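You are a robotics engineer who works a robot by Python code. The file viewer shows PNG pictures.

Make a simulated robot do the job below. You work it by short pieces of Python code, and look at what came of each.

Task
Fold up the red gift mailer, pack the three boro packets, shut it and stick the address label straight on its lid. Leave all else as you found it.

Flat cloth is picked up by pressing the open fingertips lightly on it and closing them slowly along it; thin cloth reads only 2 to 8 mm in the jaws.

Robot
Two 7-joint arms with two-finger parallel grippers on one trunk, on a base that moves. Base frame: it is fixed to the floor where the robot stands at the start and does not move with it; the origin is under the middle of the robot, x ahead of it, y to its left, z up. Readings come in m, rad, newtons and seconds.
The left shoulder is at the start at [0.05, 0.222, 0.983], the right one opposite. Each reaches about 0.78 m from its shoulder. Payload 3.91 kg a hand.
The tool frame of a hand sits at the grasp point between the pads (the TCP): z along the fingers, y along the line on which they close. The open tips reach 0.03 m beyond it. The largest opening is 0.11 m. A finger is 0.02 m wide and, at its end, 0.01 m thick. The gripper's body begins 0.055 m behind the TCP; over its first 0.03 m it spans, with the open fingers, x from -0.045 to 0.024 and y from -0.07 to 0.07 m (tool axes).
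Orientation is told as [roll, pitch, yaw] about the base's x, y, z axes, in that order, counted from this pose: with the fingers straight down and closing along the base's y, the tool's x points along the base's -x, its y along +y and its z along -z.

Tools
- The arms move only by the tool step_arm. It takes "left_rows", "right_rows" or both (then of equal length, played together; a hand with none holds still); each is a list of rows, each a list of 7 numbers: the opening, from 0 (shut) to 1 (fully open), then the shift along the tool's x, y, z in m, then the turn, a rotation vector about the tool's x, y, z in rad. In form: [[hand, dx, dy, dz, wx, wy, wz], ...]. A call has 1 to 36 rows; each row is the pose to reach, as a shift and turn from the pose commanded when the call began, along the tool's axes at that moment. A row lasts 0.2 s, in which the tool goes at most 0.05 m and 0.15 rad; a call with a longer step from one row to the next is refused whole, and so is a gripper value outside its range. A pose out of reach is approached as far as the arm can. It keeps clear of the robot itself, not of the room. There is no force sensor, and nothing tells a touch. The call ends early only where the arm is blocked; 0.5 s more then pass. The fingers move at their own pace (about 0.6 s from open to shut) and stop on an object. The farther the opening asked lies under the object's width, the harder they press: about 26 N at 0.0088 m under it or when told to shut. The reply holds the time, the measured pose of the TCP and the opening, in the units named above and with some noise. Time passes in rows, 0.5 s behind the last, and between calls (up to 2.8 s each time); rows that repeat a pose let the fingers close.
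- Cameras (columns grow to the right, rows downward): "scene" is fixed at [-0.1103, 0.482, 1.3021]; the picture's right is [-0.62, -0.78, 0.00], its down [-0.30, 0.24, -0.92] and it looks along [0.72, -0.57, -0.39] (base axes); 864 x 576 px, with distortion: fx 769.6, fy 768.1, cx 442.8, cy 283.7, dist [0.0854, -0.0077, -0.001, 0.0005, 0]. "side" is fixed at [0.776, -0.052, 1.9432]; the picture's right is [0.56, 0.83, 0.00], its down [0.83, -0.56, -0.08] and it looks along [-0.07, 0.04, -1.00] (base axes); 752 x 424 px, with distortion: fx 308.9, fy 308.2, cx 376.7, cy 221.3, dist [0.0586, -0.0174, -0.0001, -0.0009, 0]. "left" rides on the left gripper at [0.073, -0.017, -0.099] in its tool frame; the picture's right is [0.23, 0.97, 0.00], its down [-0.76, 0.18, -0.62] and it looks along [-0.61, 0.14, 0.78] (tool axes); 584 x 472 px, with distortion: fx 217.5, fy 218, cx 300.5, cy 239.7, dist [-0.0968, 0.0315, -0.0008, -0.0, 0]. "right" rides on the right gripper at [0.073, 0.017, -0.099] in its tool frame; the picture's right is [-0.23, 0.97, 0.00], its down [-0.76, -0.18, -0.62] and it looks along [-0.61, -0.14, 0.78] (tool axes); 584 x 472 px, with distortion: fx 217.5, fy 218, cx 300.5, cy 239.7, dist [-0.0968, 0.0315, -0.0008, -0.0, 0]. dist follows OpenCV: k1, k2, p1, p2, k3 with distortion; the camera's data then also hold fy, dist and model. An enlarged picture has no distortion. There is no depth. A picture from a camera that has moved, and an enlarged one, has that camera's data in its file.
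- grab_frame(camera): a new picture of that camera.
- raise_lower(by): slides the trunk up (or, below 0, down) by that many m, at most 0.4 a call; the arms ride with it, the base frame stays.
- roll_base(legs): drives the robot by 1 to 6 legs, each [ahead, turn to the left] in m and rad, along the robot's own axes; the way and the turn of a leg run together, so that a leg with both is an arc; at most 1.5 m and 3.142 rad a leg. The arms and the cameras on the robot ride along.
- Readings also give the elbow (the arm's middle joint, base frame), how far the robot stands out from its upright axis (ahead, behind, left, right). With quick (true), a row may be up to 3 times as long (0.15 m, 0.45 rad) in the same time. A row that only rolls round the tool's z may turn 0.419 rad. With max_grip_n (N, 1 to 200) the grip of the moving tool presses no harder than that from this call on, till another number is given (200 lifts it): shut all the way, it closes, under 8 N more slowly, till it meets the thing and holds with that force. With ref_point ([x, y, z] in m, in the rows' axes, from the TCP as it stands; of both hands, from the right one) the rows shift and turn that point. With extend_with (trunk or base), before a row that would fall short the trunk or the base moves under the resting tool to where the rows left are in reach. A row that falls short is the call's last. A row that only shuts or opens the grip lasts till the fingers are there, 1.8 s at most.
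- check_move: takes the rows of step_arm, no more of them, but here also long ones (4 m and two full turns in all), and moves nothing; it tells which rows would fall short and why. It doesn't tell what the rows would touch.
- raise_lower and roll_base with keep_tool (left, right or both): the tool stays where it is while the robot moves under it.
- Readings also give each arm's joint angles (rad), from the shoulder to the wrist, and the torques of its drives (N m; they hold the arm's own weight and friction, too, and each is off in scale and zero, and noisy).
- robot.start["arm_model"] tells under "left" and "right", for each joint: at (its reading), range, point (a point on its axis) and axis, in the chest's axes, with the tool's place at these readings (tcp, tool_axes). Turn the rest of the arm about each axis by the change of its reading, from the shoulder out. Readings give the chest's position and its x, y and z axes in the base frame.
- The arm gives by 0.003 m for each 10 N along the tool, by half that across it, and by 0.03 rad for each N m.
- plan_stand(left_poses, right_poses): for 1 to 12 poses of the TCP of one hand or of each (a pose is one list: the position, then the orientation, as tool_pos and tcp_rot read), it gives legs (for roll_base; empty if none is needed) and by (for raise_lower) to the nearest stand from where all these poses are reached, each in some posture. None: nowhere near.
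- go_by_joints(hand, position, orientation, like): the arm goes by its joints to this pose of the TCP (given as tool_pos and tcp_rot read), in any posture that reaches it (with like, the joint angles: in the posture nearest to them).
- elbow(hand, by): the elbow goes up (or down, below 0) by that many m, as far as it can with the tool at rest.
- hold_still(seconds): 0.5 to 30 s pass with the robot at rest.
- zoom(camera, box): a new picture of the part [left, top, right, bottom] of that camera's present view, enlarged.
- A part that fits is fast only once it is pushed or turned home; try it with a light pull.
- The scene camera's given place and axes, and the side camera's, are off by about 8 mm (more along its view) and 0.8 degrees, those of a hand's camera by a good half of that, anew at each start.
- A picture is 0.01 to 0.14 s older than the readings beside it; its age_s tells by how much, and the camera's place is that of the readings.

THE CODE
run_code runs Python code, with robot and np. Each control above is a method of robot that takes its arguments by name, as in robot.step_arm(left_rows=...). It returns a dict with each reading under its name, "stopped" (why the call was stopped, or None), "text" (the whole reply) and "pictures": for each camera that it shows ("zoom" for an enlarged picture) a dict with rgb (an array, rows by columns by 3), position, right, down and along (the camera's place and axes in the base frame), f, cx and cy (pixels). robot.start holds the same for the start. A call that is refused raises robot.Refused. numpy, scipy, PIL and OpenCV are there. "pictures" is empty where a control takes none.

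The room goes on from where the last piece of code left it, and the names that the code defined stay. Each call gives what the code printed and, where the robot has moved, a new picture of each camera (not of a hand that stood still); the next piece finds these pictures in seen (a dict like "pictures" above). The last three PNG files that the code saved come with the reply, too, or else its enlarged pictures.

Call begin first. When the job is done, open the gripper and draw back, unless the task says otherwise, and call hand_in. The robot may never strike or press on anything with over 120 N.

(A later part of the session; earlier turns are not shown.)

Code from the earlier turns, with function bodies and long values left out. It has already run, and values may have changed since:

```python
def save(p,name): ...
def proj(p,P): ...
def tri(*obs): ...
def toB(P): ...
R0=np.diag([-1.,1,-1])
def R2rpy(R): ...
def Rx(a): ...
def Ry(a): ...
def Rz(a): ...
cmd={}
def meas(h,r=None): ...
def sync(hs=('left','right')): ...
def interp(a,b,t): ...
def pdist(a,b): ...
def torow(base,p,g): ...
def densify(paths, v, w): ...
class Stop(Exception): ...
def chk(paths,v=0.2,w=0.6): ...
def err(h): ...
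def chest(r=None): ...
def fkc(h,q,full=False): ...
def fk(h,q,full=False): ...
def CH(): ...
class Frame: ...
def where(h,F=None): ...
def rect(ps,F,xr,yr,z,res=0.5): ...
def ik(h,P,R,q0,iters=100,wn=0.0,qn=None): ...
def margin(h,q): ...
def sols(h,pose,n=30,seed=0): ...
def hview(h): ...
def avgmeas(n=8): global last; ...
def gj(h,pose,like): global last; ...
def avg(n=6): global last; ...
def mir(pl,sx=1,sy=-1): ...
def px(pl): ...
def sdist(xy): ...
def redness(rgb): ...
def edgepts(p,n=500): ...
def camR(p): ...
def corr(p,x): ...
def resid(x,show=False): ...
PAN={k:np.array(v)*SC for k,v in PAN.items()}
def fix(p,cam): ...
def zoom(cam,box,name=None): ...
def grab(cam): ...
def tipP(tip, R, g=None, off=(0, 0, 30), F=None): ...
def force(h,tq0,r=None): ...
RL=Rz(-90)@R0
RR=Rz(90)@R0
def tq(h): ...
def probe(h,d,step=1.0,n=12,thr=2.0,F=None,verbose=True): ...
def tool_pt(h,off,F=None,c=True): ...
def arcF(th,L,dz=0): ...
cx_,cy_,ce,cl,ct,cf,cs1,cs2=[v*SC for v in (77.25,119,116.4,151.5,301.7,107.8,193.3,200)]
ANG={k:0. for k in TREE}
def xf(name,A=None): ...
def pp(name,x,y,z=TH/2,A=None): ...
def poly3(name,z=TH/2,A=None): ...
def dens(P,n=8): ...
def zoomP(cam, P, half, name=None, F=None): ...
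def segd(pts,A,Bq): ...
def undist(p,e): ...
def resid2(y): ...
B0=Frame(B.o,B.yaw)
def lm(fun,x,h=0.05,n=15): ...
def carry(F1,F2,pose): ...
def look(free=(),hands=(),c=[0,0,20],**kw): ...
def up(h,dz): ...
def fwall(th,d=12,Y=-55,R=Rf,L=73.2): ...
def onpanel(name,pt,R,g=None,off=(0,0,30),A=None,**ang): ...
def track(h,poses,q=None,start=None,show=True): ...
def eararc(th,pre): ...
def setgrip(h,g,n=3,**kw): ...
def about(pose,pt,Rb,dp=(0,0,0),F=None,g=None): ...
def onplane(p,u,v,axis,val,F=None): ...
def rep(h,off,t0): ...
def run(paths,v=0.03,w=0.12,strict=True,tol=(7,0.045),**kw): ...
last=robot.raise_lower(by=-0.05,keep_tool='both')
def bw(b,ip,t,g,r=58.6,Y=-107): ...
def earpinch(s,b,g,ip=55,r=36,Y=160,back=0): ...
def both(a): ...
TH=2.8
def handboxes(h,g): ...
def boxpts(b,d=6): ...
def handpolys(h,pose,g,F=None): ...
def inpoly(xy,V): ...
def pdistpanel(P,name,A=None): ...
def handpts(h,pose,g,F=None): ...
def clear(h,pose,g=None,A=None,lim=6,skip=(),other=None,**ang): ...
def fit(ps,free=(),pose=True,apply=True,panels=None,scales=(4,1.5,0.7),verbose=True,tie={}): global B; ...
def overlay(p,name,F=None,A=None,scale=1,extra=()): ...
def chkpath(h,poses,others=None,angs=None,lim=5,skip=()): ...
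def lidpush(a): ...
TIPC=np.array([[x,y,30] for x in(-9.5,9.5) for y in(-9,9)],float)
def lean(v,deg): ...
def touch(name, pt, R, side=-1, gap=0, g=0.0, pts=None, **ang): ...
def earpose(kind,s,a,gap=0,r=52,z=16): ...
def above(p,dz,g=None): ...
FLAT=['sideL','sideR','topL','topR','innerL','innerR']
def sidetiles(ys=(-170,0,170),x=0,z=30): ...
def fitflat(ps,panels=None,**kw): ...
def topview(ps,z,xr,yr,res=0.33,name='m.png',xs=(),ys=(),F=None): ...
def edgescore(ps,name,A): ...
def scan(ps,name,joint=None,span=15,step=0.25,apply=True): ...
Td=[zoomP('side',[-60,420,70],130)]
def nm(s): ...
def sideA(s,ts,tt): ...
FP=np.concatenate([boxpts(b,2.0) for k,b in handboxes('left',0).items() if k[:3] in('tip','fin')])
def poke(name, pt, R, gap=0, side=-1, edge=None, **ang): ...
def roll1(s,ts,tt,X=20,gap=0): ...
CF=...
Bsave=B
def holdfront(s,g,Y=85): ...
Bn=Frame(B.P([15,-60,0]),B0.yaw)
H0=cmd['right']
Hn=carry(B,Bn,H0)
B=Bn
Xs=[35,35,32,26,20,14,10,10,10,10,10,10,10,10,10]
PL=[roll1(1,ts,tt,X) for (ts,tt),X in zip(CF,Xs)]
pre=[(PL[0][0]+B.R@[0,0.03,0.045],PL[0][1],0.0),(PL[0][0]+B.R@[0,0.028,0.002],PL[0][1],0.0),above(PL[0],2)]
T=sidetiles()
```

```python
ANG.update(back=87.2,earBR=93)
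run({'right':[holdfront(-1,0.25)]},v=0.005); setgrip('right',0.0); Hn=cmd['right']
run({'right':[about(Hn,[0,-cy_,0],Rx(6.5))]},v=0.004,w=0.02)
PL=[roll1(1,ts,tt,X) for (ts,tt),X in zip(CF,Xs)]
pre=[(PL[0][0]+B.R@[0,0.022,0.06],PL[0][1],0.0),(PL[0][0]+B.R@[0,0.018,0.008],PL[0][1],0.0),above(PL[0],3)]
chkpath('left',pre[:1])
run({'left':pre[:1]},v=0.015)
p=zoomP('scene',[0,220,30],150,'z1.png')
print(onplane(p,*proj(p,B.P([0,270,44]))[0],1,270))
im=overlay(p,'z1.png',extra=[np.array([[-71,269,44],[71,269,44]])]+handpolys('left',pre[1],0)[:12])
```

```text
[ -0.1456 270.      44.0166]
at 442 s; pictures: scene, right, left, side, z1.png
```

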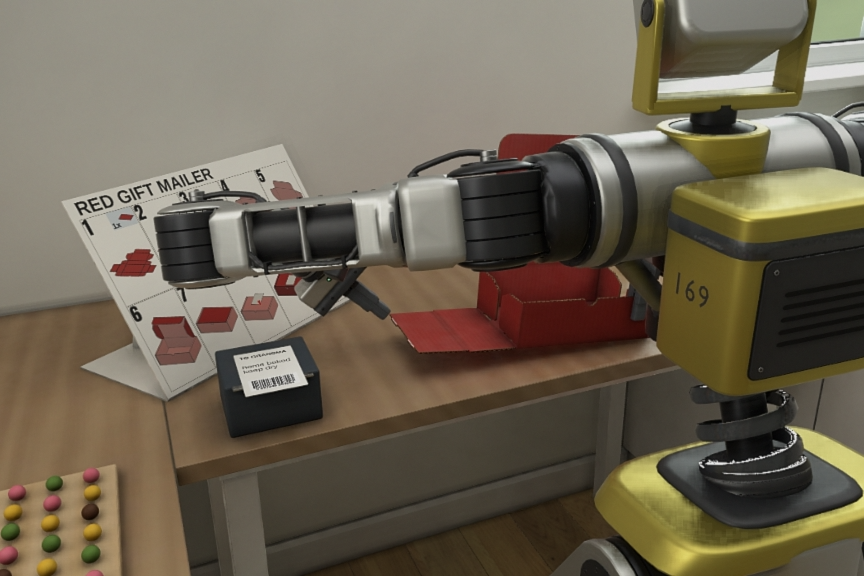

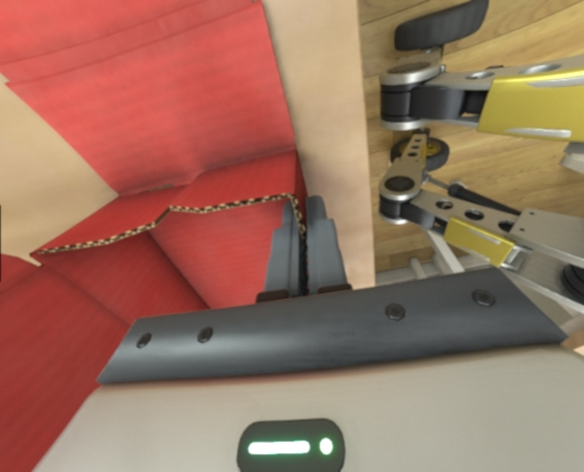

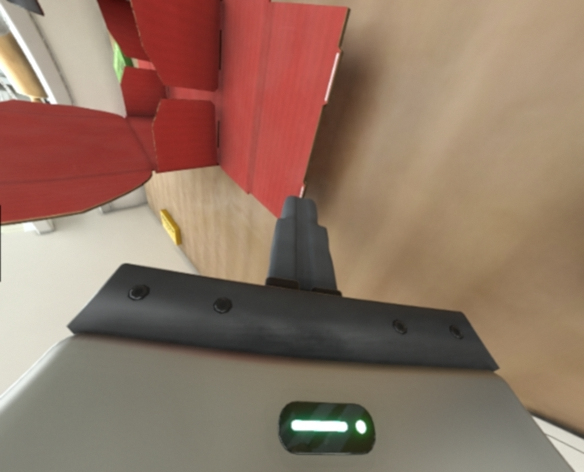

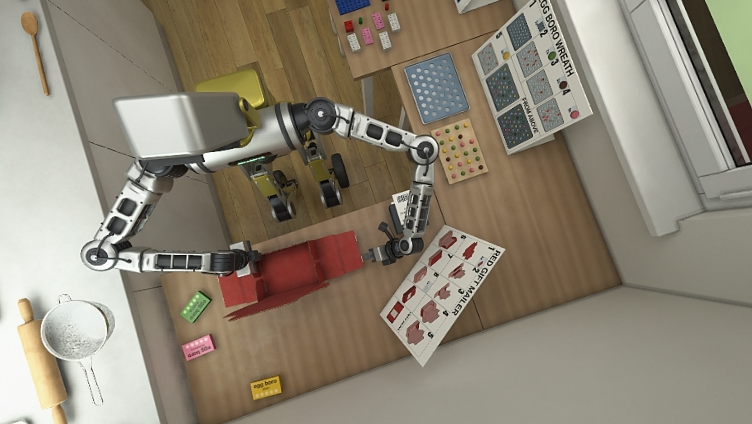

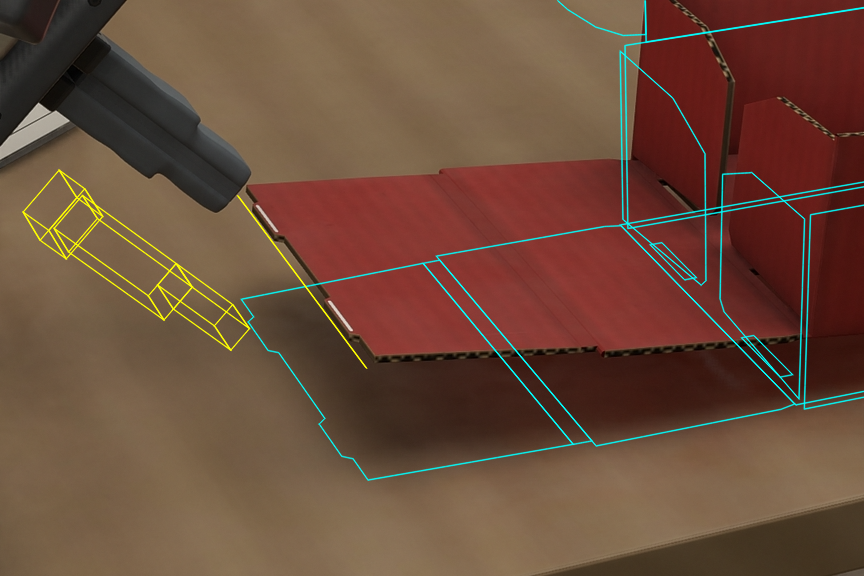

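```python
run({'left':pre[1:]},v=0.008)
run({'right':[Hn]},v=0.004,w=0.02)
run({'left':PL[1:6]},v=0.006,w=0.05)
ANG.update(sideA(1,*CF[5]))
ps=[zoomP('scene',[0,120,60],230),grab('left'),zoomP('side',[0,100,50],260)]
fit(ps[:2],['sideL','topL'],pose=False,tie={'innerL':'topL'},scales=(4,1.5)); overlay(ps[0],'z1.png'); overlay(ps[2],'z2.png')
```

```text
fit shift [0. 0. 0.] {'sideL': 66.0, 'topL': 7.5} inl 0.39 B0: [-33.7 -72.8] -0.14
at 452 s; pictures: scene, right, left, side, z1.png, z2.png
```

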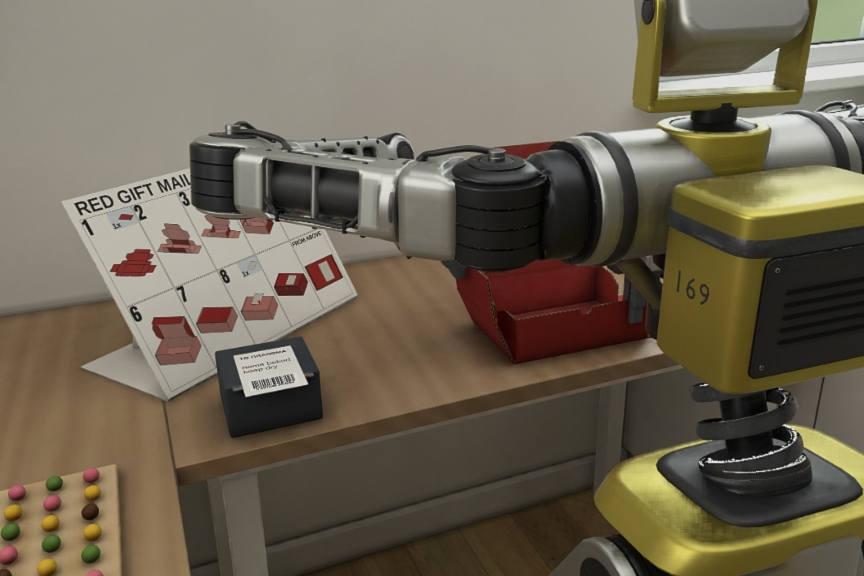

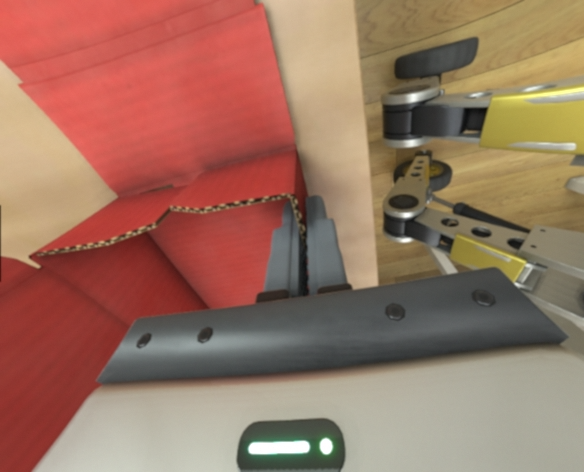

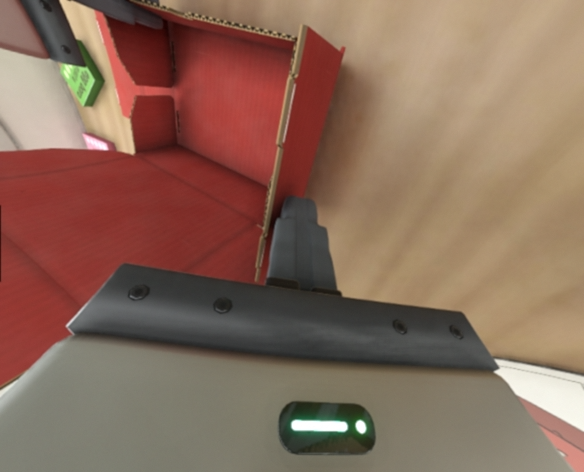

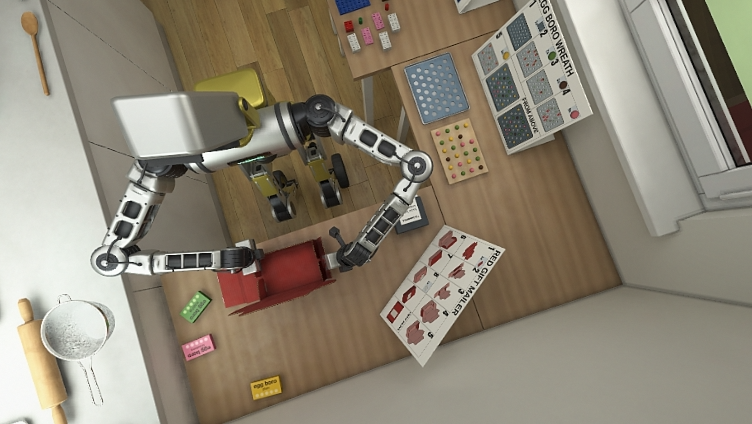

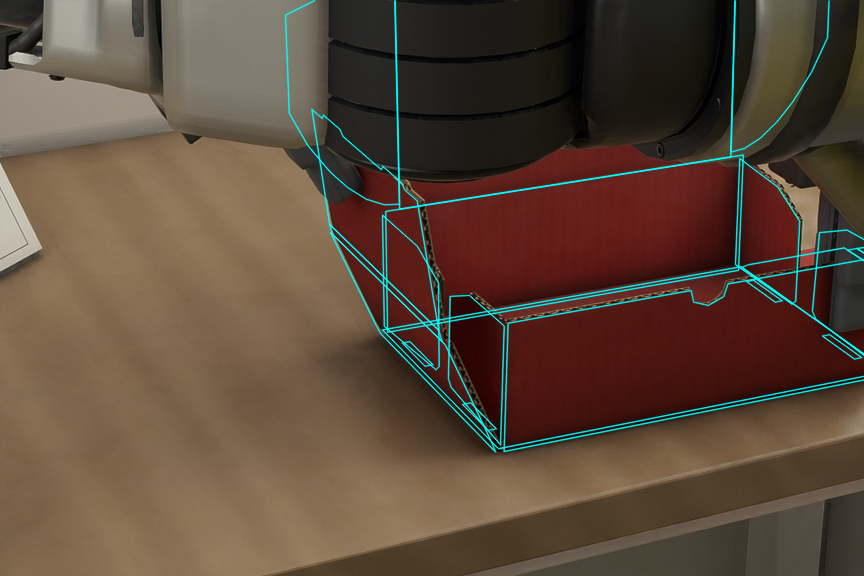

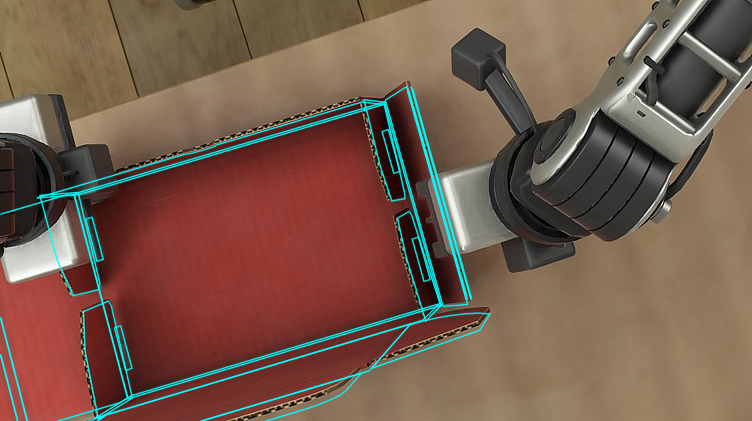

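```python
tL=tq('left')
run({'left':PL[6:10]},v=0.005,w=0.05)
ANG.update(sideA(1,*CF[9])); p=zoomP('scene',[0,100,60],200); overlay(p,'z1.png')
run({'left':PL[10:12]},v=0.004,w=0.05)
ANG.update(sideA(1,*CF[11])); p=zoomP('scene',[0,100,50],130); overlay(p,'z2.png'); overlay(grab('left'),'z3.png',scale=1.5)
```

```text
at 459 s; pictures: scene, left, side, z1.png, z2.png, z3.png
```

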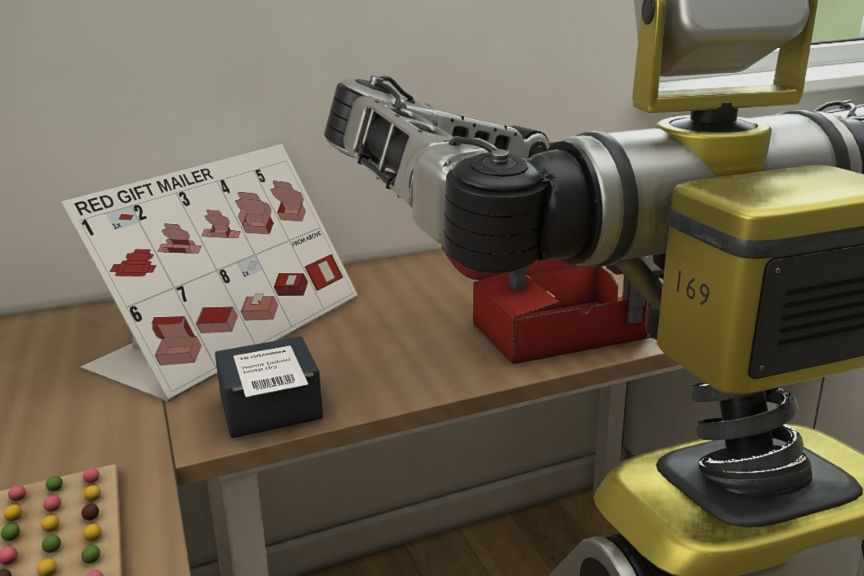

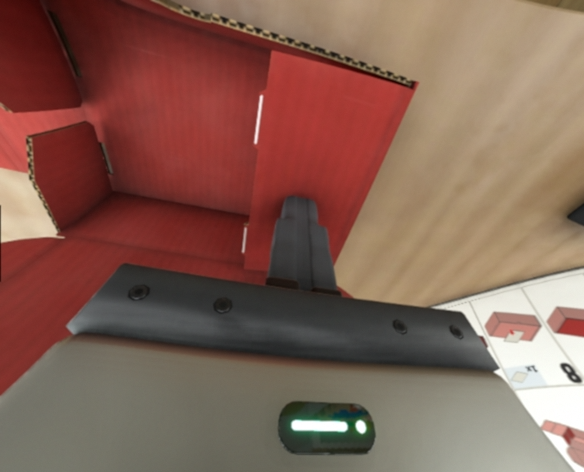

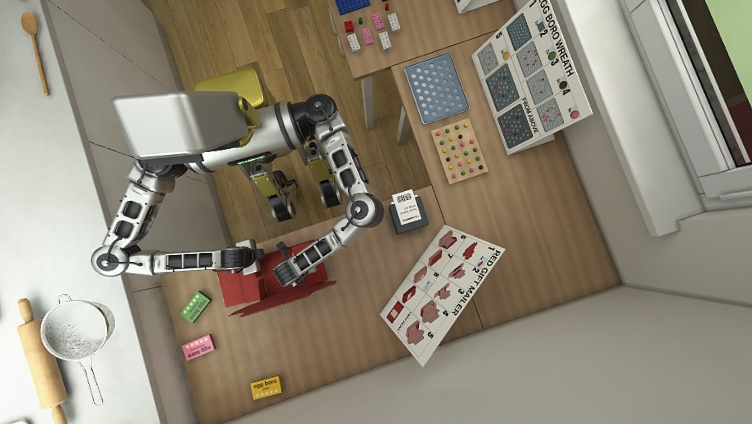

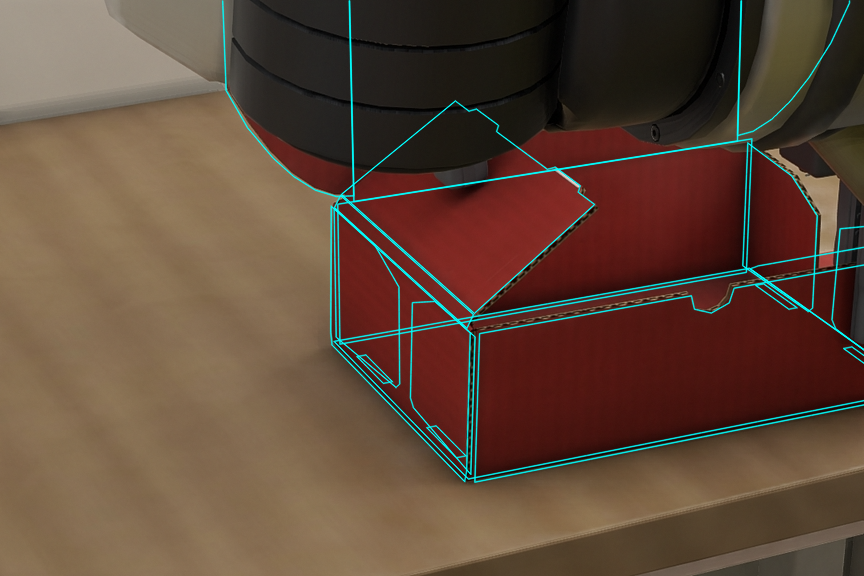

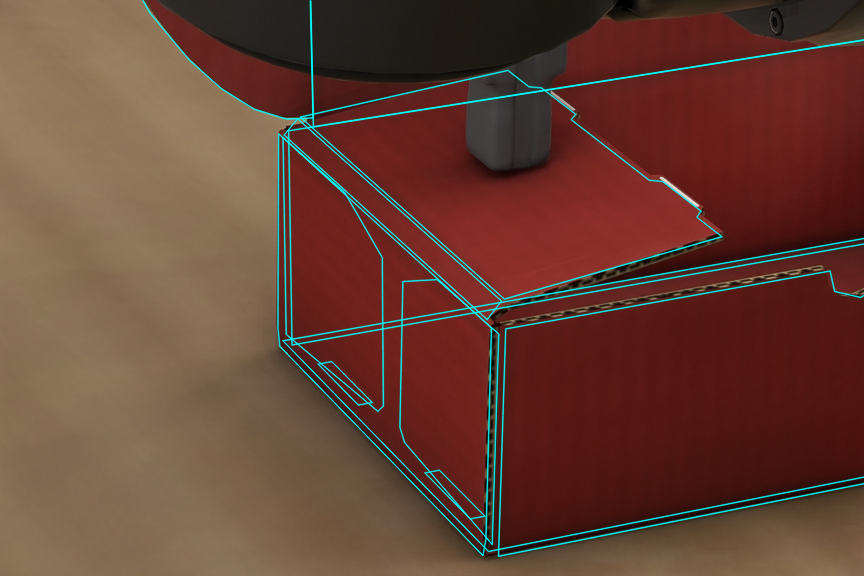

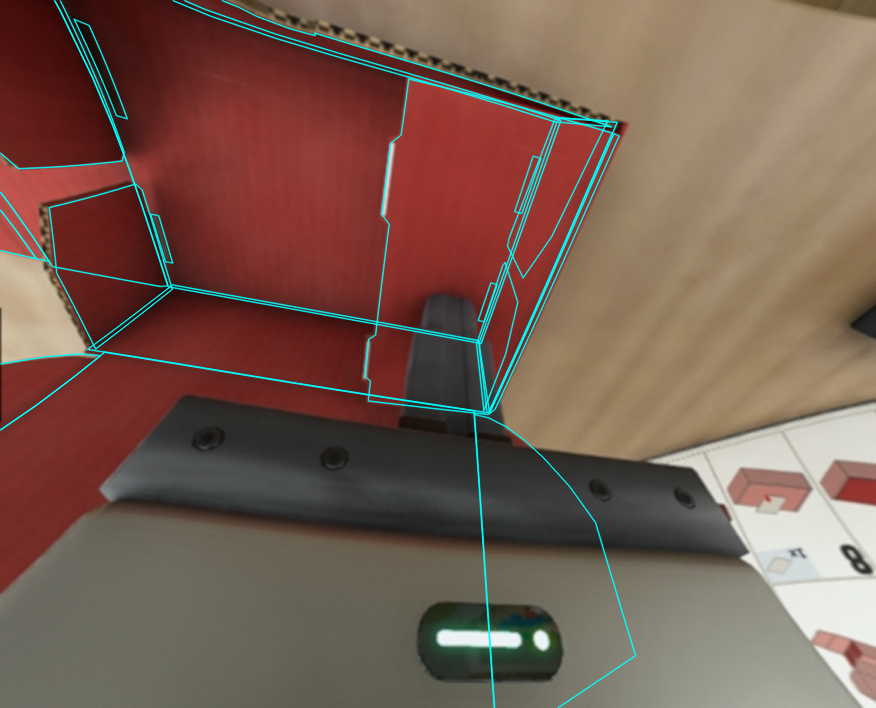

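```python
run({'left':PL[12:13]},v=0.004,w=0.05)
ANG.update(sideA(1,*CF[12])); p=zoomP('scene',[0,100,50],130); overlay(p,'z1.png')
run({'left':PL[13:15]},v=0.004,w=0.05)
ANG.update(sideA(1,*CF[14])); p=zoomP('scene',[0,100,50],130); overlay(p,'z2.png'); overlay(grab('left'),'z3.png',scale=1.5)
```

```text
at 462 s; pictures: scene, left, side, z1.png, z2.png, z3.png
```

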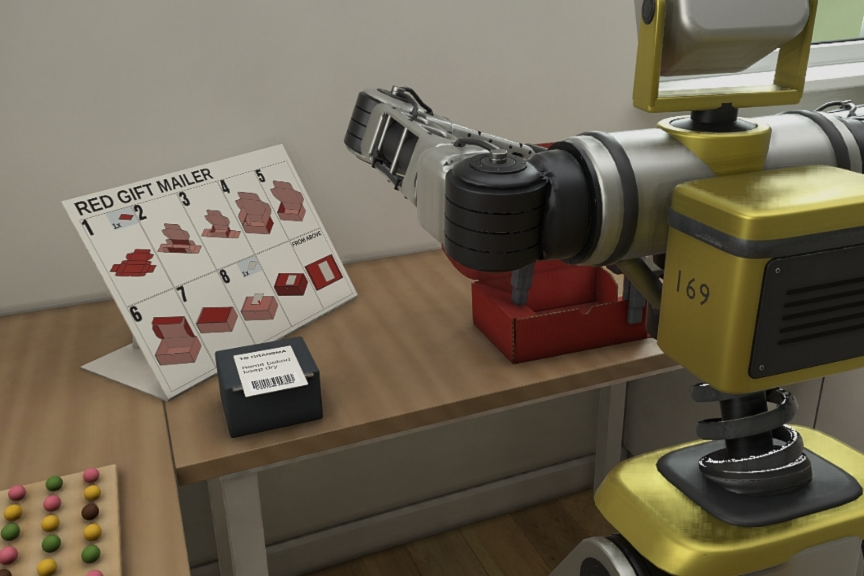

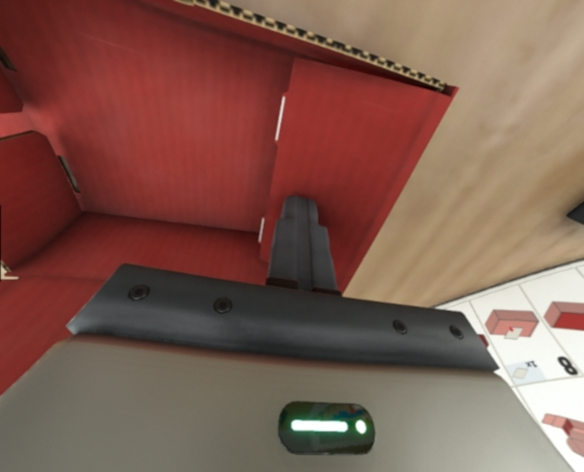

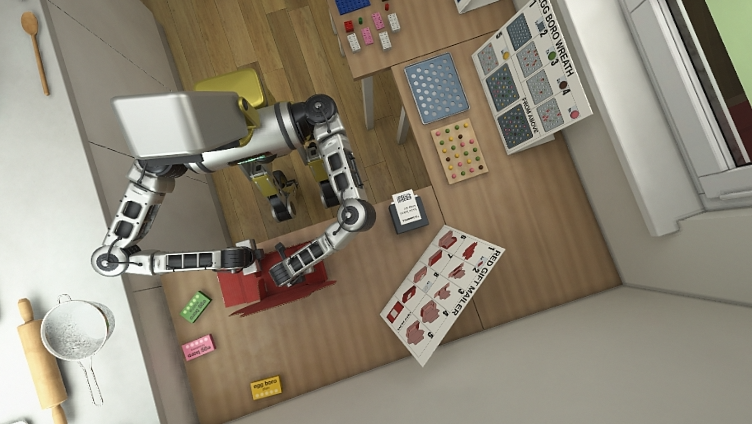

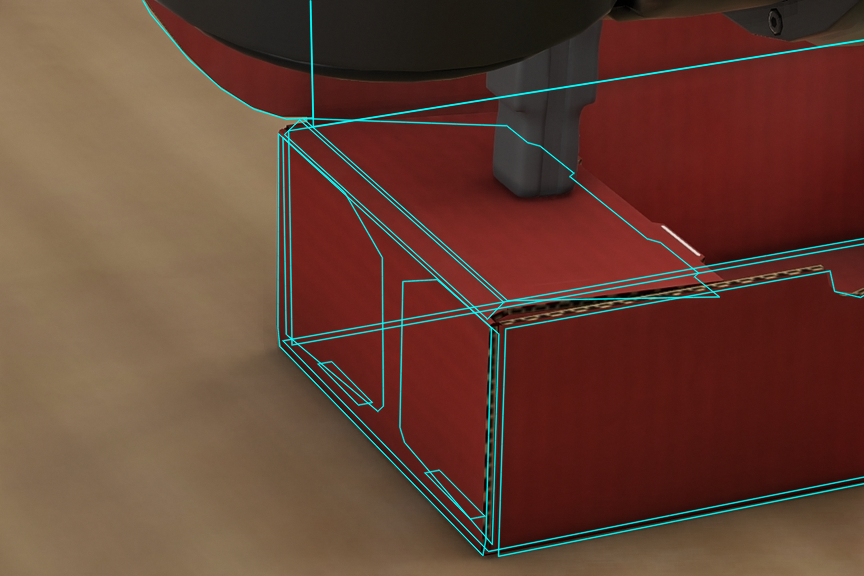

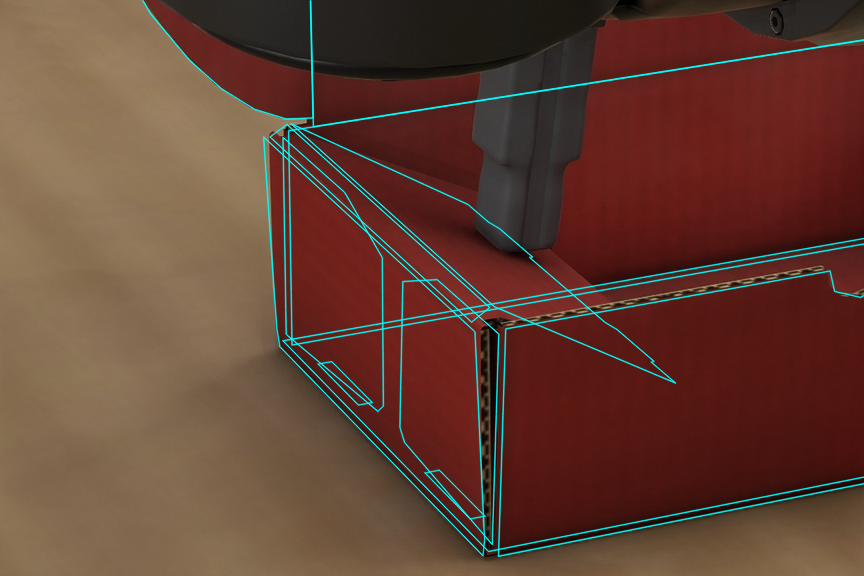

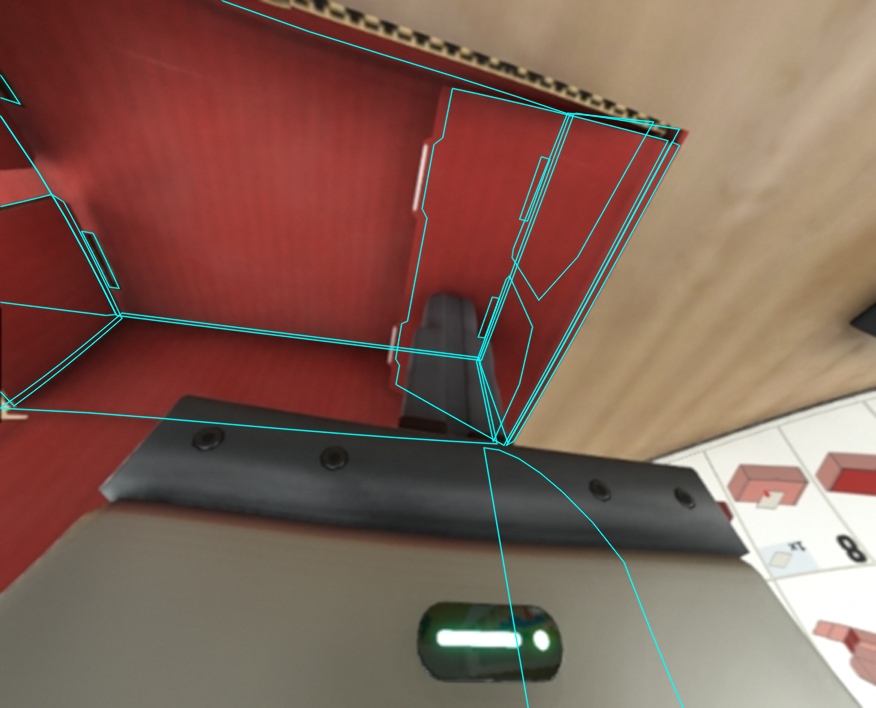

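```python
def backoff(s):
    P=[roll1(s,88,110,10),roll1(s,86,92,10),roll1(s,78,75,10),roll1(s,68,62,10),roll1(s,58,52,10),roll1(s,52,42,10,gap=8)]
    return P
run({'left':backoff(1)},v=0.006,w=0.06)
run({'left':[(cmd['left'][0]+B.R@[0,0.04,0.02],cmd['left'][1])]},v=0.015)
ANG.update(sideA(1,60,58))
ps=[zoomP('scene',[0,120,60],200),grab('left'),zoomP('side',[0,100,50],260)]
fit(ps,['sideL','topL','innerL'],pose=False,scales=(6,3,1.2)); overlay(ps[0],'z1.png'); overlay(ps[1],'z2.png',scale=1.5); overlay(ps[2],'z3.png')
```

```text
fit shift [0. 0. 0.] {'sideL': 66.9, 'topL': 4.1, 'innerL': 78.8} inl 0.46 B0: [-33.7 -72.8] -0.14
at 469 s; pictures: scene, left, side, z1.png, z2.png, z3.png
```

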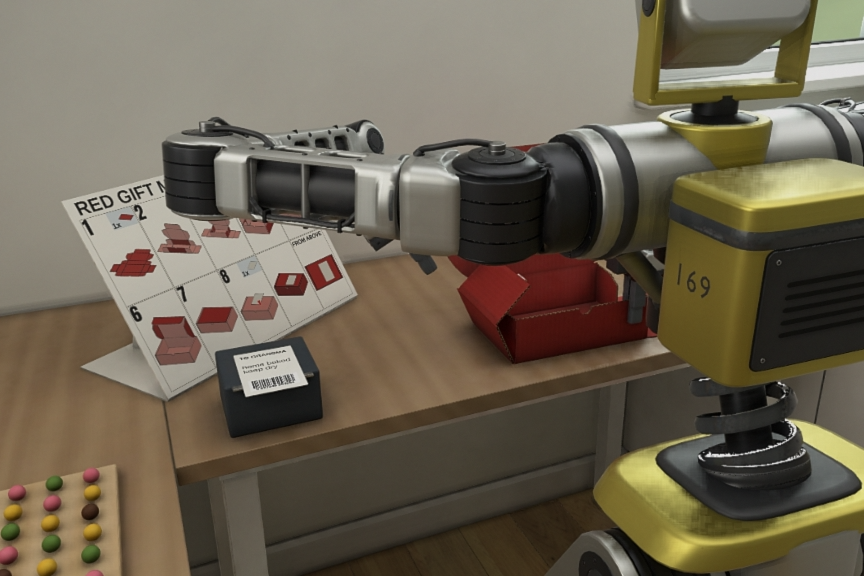

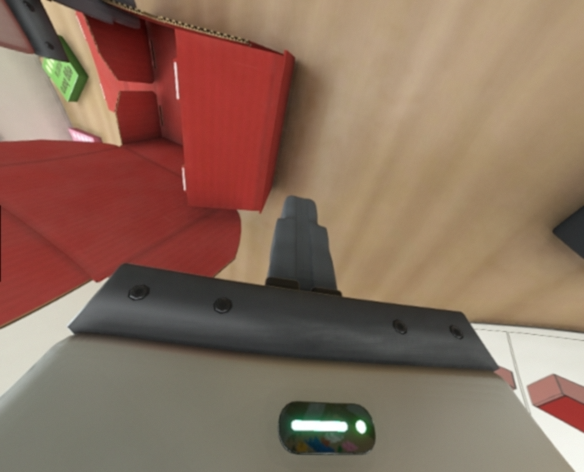

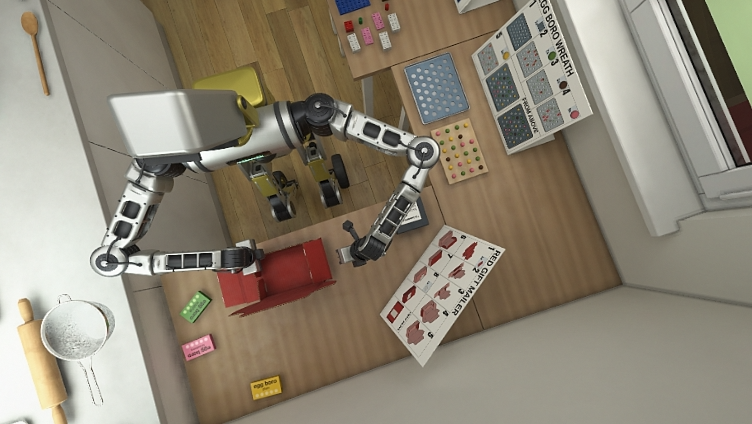

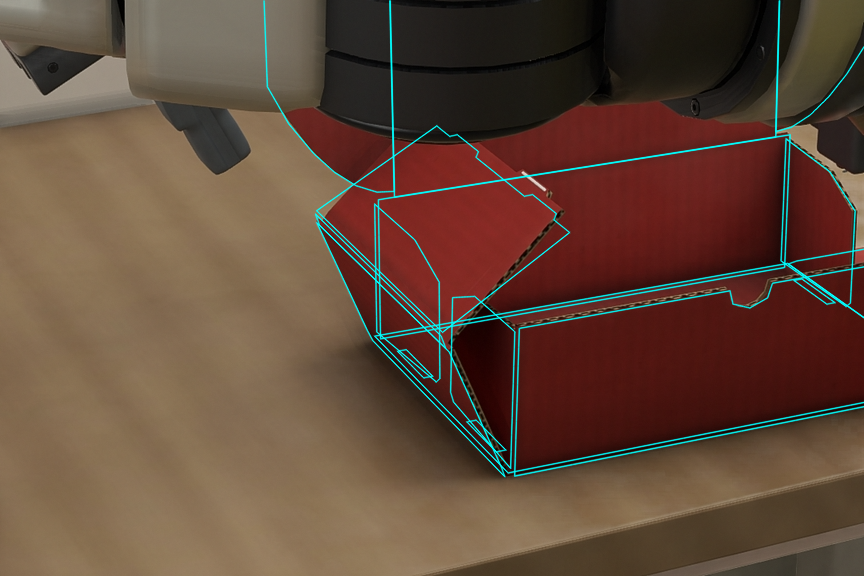

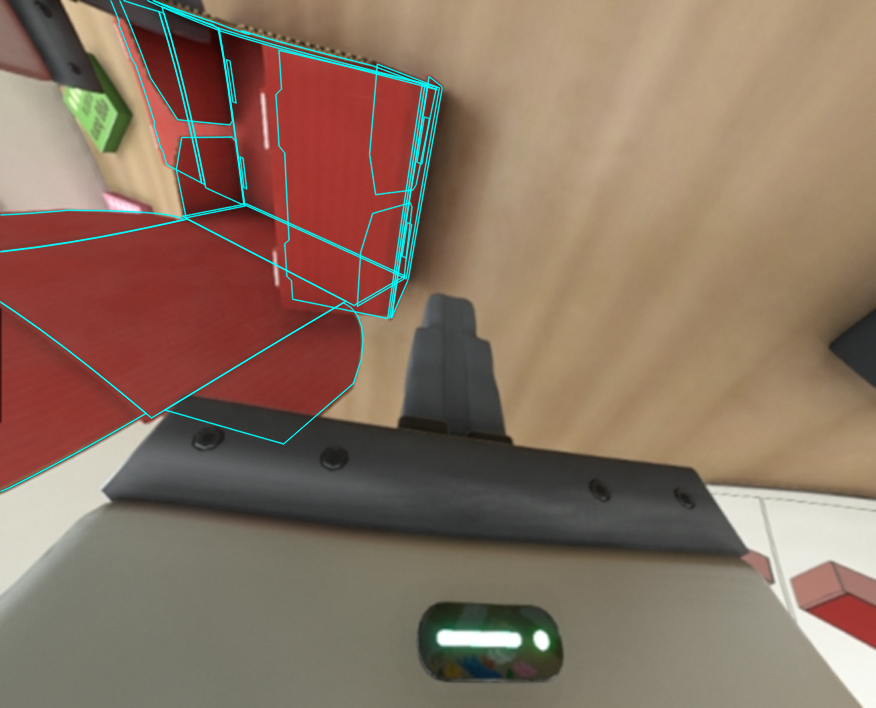

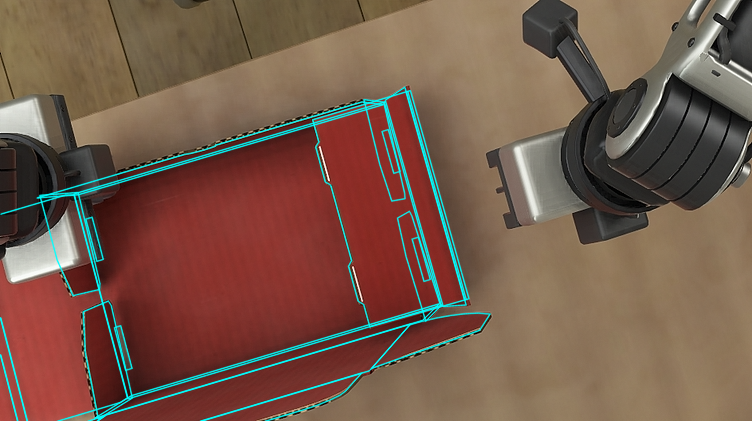

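```python
P,e=tri((ps[0],535,181),(ps[2],324,163)); print(B.inv(P),e)
for ts,tt in ((68,66),(68,72),(66,72)): print(ts,tt,pp('innerL',-41,271,0,{**ANG,**sideA(1,ts,tt)}))
def straddle(s,ts,tt,r,a,X=0,go=0.3,gi=0):
    A={**ANG,**sideA(s,ts,tt)}
    Po=pp('side'+nm(s),X,s*(cy_+r),-go,A); Pi=pp('inner'+nm(s),X,s*(cs2+a),-gi,A); d=(Po-Pi); w=np.linalg.norm(d)
    tilt=np.degrees(np.arctan2(-d[2],s*d[1])); R=Rx(-s*tilt)@R0
    return tipP((Po+Pi)/2,R,w/110,(0,0,29)),tilt,w
SQ=[(68,70,56,56,6,8),(70,70,57,56,0,4),(80,70,59,55,0,3),(89,72,61,54,0,1),(90,86,60,54,.3,0),(90,100,56,54,.3,0),(90,113,50,54,.3,0),(90,125,43,55,.3,0),(90,138,34,55,.3,0),(90,150,26,56,.3,0),(90,160,20,57,.3,0),(90,167,17,58,.3,0)]
def mkstraddle(s,h,SQ,other):
    out=[]
    for ts,tt,r,a,go,gi in SQ:
        P,tilt,w=straddle(s,ts,tt,r,a,0,go,gi); out.append(P)
        print(ts,tt,round(tilt),round(w),clear(h,P,lim=3,other=other,**sideA(s,ts,tt)))
    return out
ST=mkstraddle(1,'left',SQ,cmd['right'])
```

```text
[-40.1613  90.7497 125.201 ] [np.float64(0.00045482639198976934), np.float64(0.00045482639198959446)]
68 66 [-41.      94.8859 129.4786]
68 72 [-41.      89.2525 123.9413]
66 72 [-41.      93.5467 124.8704]
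68 70 62 79 []
70 70 60 73 [('tipp', 'sideL', -0.6)]
80 70 48 70 [('tipp', 'sideL', -0.6), ('tipm', 'innerL', 2.0)]
89 72 35 67 [('tipp', 'sideL', -0.6), ('tipm', 'innerL', 0.0)]
90 86 22 65 [('tipp', 'sideL', -0.1), ('tipm', 'innerL', -1.0)]
90 100 13 62 [('tipp', 'sideL', 0.1), ('tipm', 'innerL', -0.9)]
90 113 7 58 [('tipp', 'sideL', 0.2), ('tipm', 'innerL', -0.9)]
90 125 4 54 [('tipp', 'sideL', 0.2), ('finp', 'sideL', 2.0), ('tipm', 'innerL', -0.8)]
90 138 3 46 [('tipp', 'sideL', 0.3), ('finp', 'sideL', 1.6), ('tipm', 'innerL', -0.6)]
90 150 2 37 [('tipp', 'sideL', 0.3), ('finp', 'sideL', 1.5), ('tipm', 'innerL', -0.5)]
90 160 3 29 [('tipp', 'sideL', 0.2), ('finp', 'sideL', 1.9), ('tipm', 'innerL', -0.3)]
90 167 3 23 [('tipp', 'sideL', 0.2), ('finp', 'sideL', 1.8), ('tipm', 'innerL', -0.2)]
at 469 s; pictures: none, as the robot has not moved
```

```python
ANG.update(sideA(1,67,71))
def backz(P,d,g=None): return (P[0]-P[1][:,2]*d/1000,P[1],P[2] if g is None else g)
pre=[backz(ST[0],55,0.8),ST[0]]
chkpath('left',pre,cmd['right']); print(chk({'left':pre+ST}))
run({'left':pre},v=0.012,w=0.08)
run({'left':ST[1:6]},v=0.004,w=0.04)
ANG.update(sideA(1,90,100)); p=zoomP('scene',[0,100,50],130); overlay(p,'z1.png')
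run({'left':ST[6:10]},v=0.003,w=0.04); print(last['left_width'])
ANG.update(sideA(1,90,150)); p=zoomP('scene',[0,100,50],130); overlay(p,'z2.png'); overlay(zoom('left',[130,20,470,295]),'z3.png',scale=1.5)
```

```text
1 {('tipp', 'sideL'): 4.4}
every row is in reach
0.0378
at 480 s; pictures: scene, left, side, z1.png, z2.png, z3.png
```

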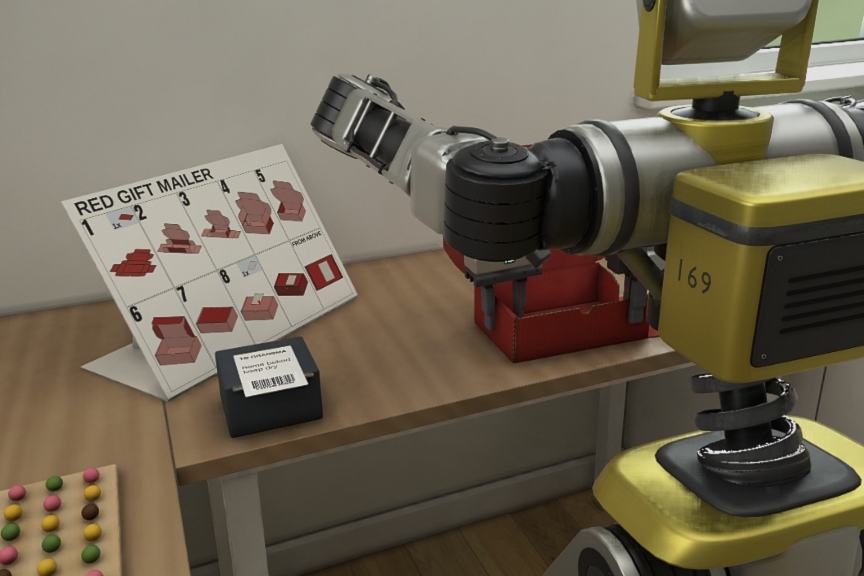

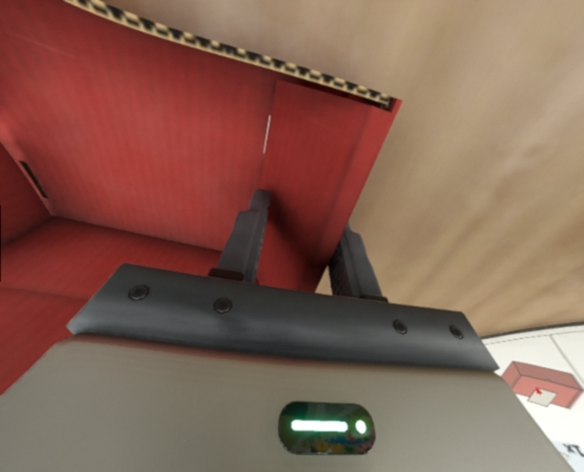

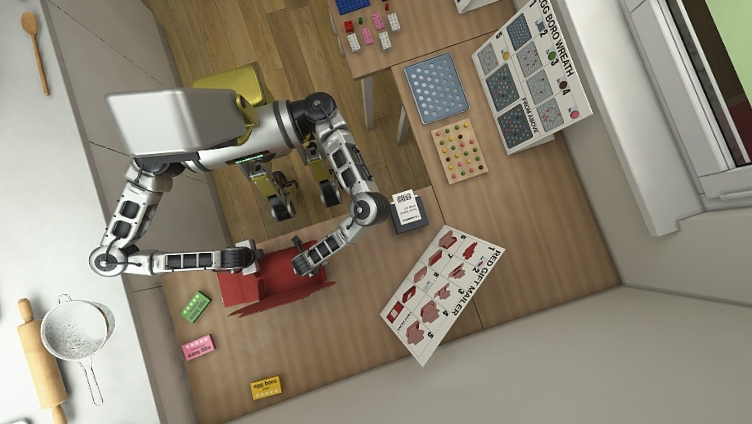

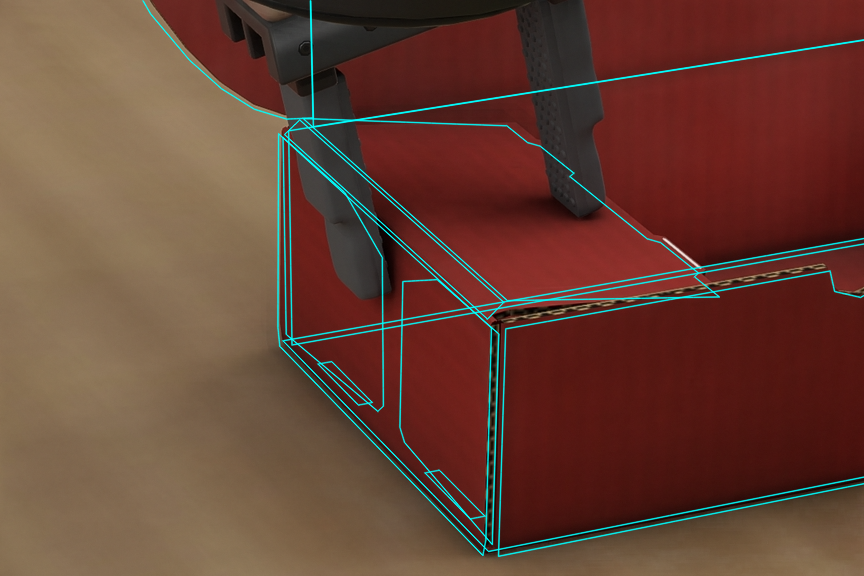

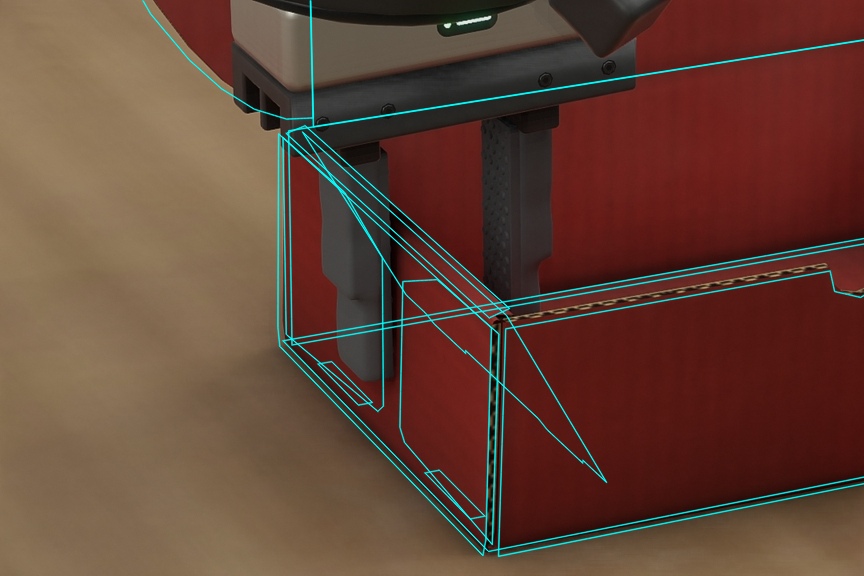

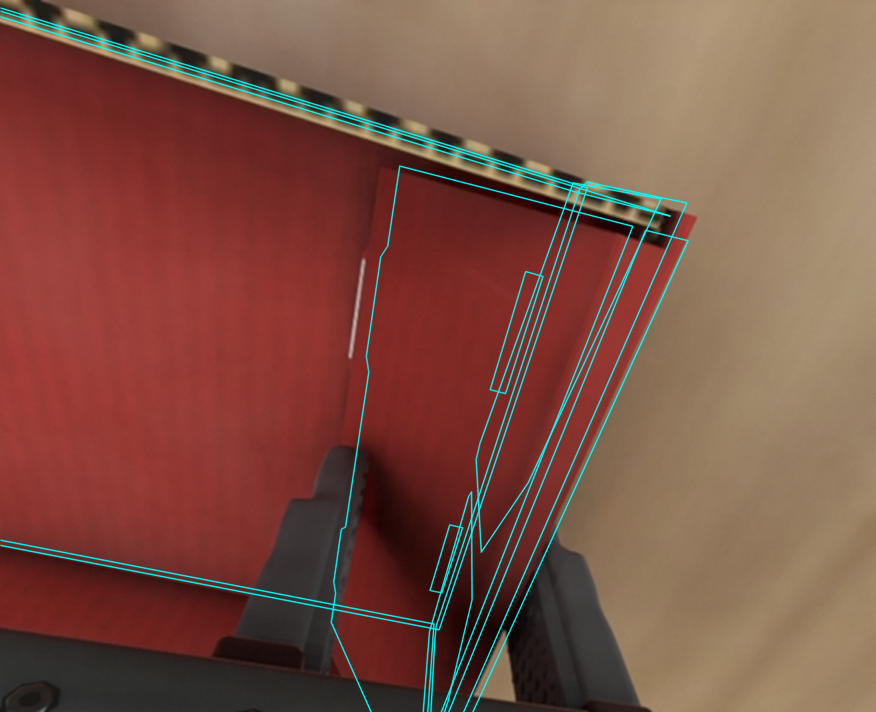

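```python
def squeeze(h,s,ws,z=16):
    for w in ws:
        wm=last[h+'_width']*1000; we=max(9.6,min(wm,max(w+1.5,wm-4)))
        run({h:[tipP([0,s*(119.7-we/2),z],Rx(-s*1.5)@R0,w/110,(0,0,29))]*2},v=0.003)
        print(w,round(last[h+'_width']*1000,1),(B.R.T@err(h)[0]).round(1))
run({'left':ST[10:]},v=0.003,w=0.04); print(last['left_width'])
squeeze('left',1,[19,15,12,9,6,3,0])
ANG.update(sideA(1,90,180)); p=zoomP('scene',[0,100,50],130); overlay(p,'z2.png'); p=zoom('left',[170,20,450,246],'z3.png')
```

```text
0.0262
DEV left [-0.7 -2.7  8.7] [-0.019 -0.011 -0.002]
19 25.8 [-0.7 -2.7  8.7]
DEV left [-0.6 -3.1  8.7] [-0.014 -0.007 -0.001]
15 25.5 [-0.6 -3.1  8.7]
DEV left [-0.5 -3.1  8.7] [-0.014 -0.007 -0.002]
12 25.6 [-0.5 -3.1  8.7]
DEV left [-0.6 -3.   8.7] [-0.014 -0.007 -0.002]
9 25.6 [-0.6 -3.   8.7]
DEV left [-0.6 -3.   8.7] [-0.014 -0.007 -0.002]
6 25.4 [-0.6 -3.   8.7]
DEV left [-0.5 -3.   8.7] [-0.014 -0.007 -0.002]
3 25.3 [-0.5 -3.   8.7]
DEV left [-0.5 -2.9  8.7] [-0.014 -0.007 -0.002]
0 24.6 [-0.5 -2.9  8.7]
at 486 s; pictures: scene, left, side, z2.png, z3.png
```

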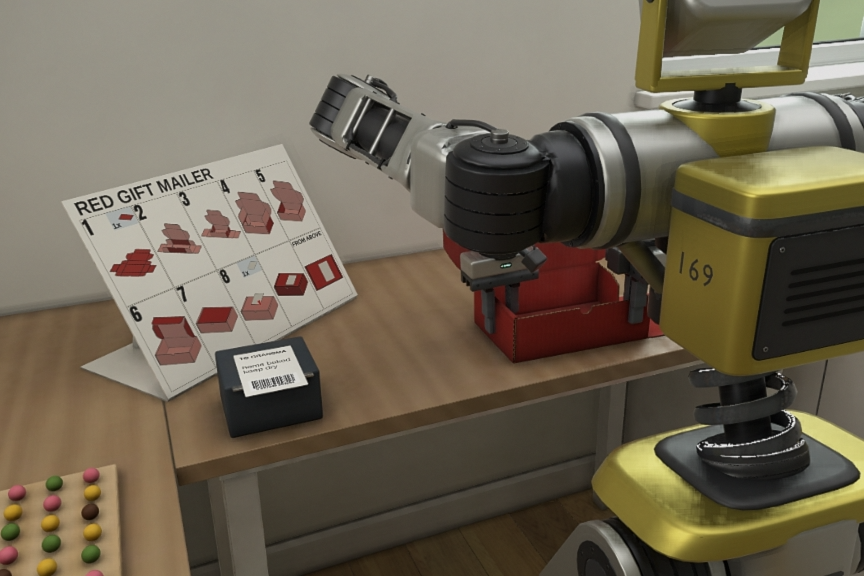

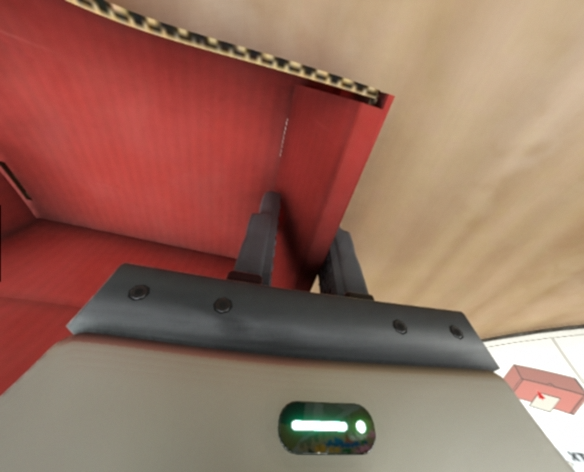

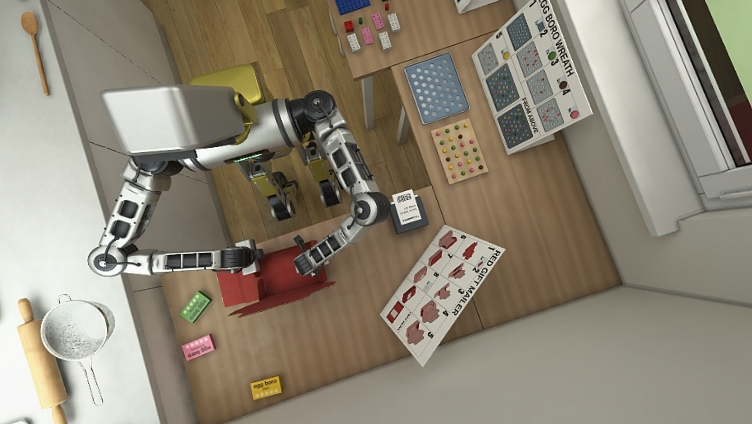

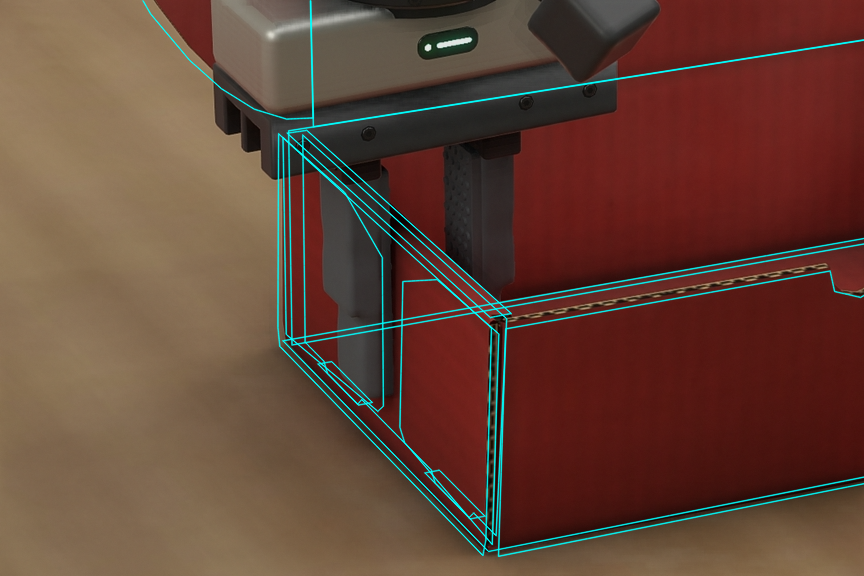

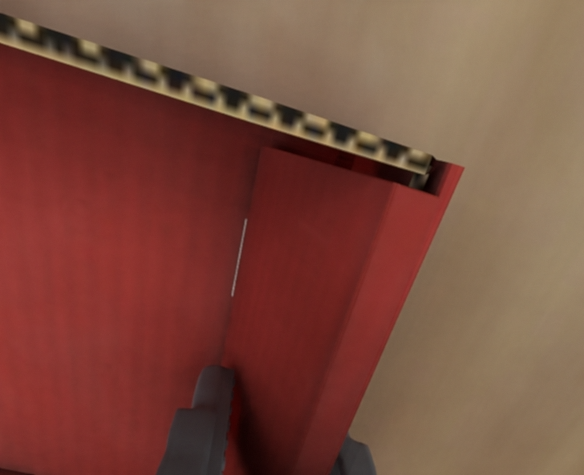

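```python
for dz in (3,3,3,1.5):
    run({'left':[up('left',dz)]*2}); print(round(last['left_width']*1000,1),(B.R.T@err('left')[0]).round(1),tool_pt('left',(0,0,29),c=False).round(1))
    if last['left_width']<0.02: break
p=zoomP('scene',[0,100,50],130); save(p,'z2.png'); p=zoom('left',[170,20,450,246],'z3.png')
```

```text
24.6 [-0.5 -2.9  5.7] [ -0.3 105.7  24.7]
25.0 [-0.5 -2.9  2.7] [ -0.3 105.7  24.7]
24.0 [-1.6 -3.  -1.9] [ -1.4 105.8  23.1]
24.0 [-1.9 -1.5 -1. ] [ -1.8 107.5  25.5]
at 488 s; pictures: scene, side, z2.png, z3.png
```

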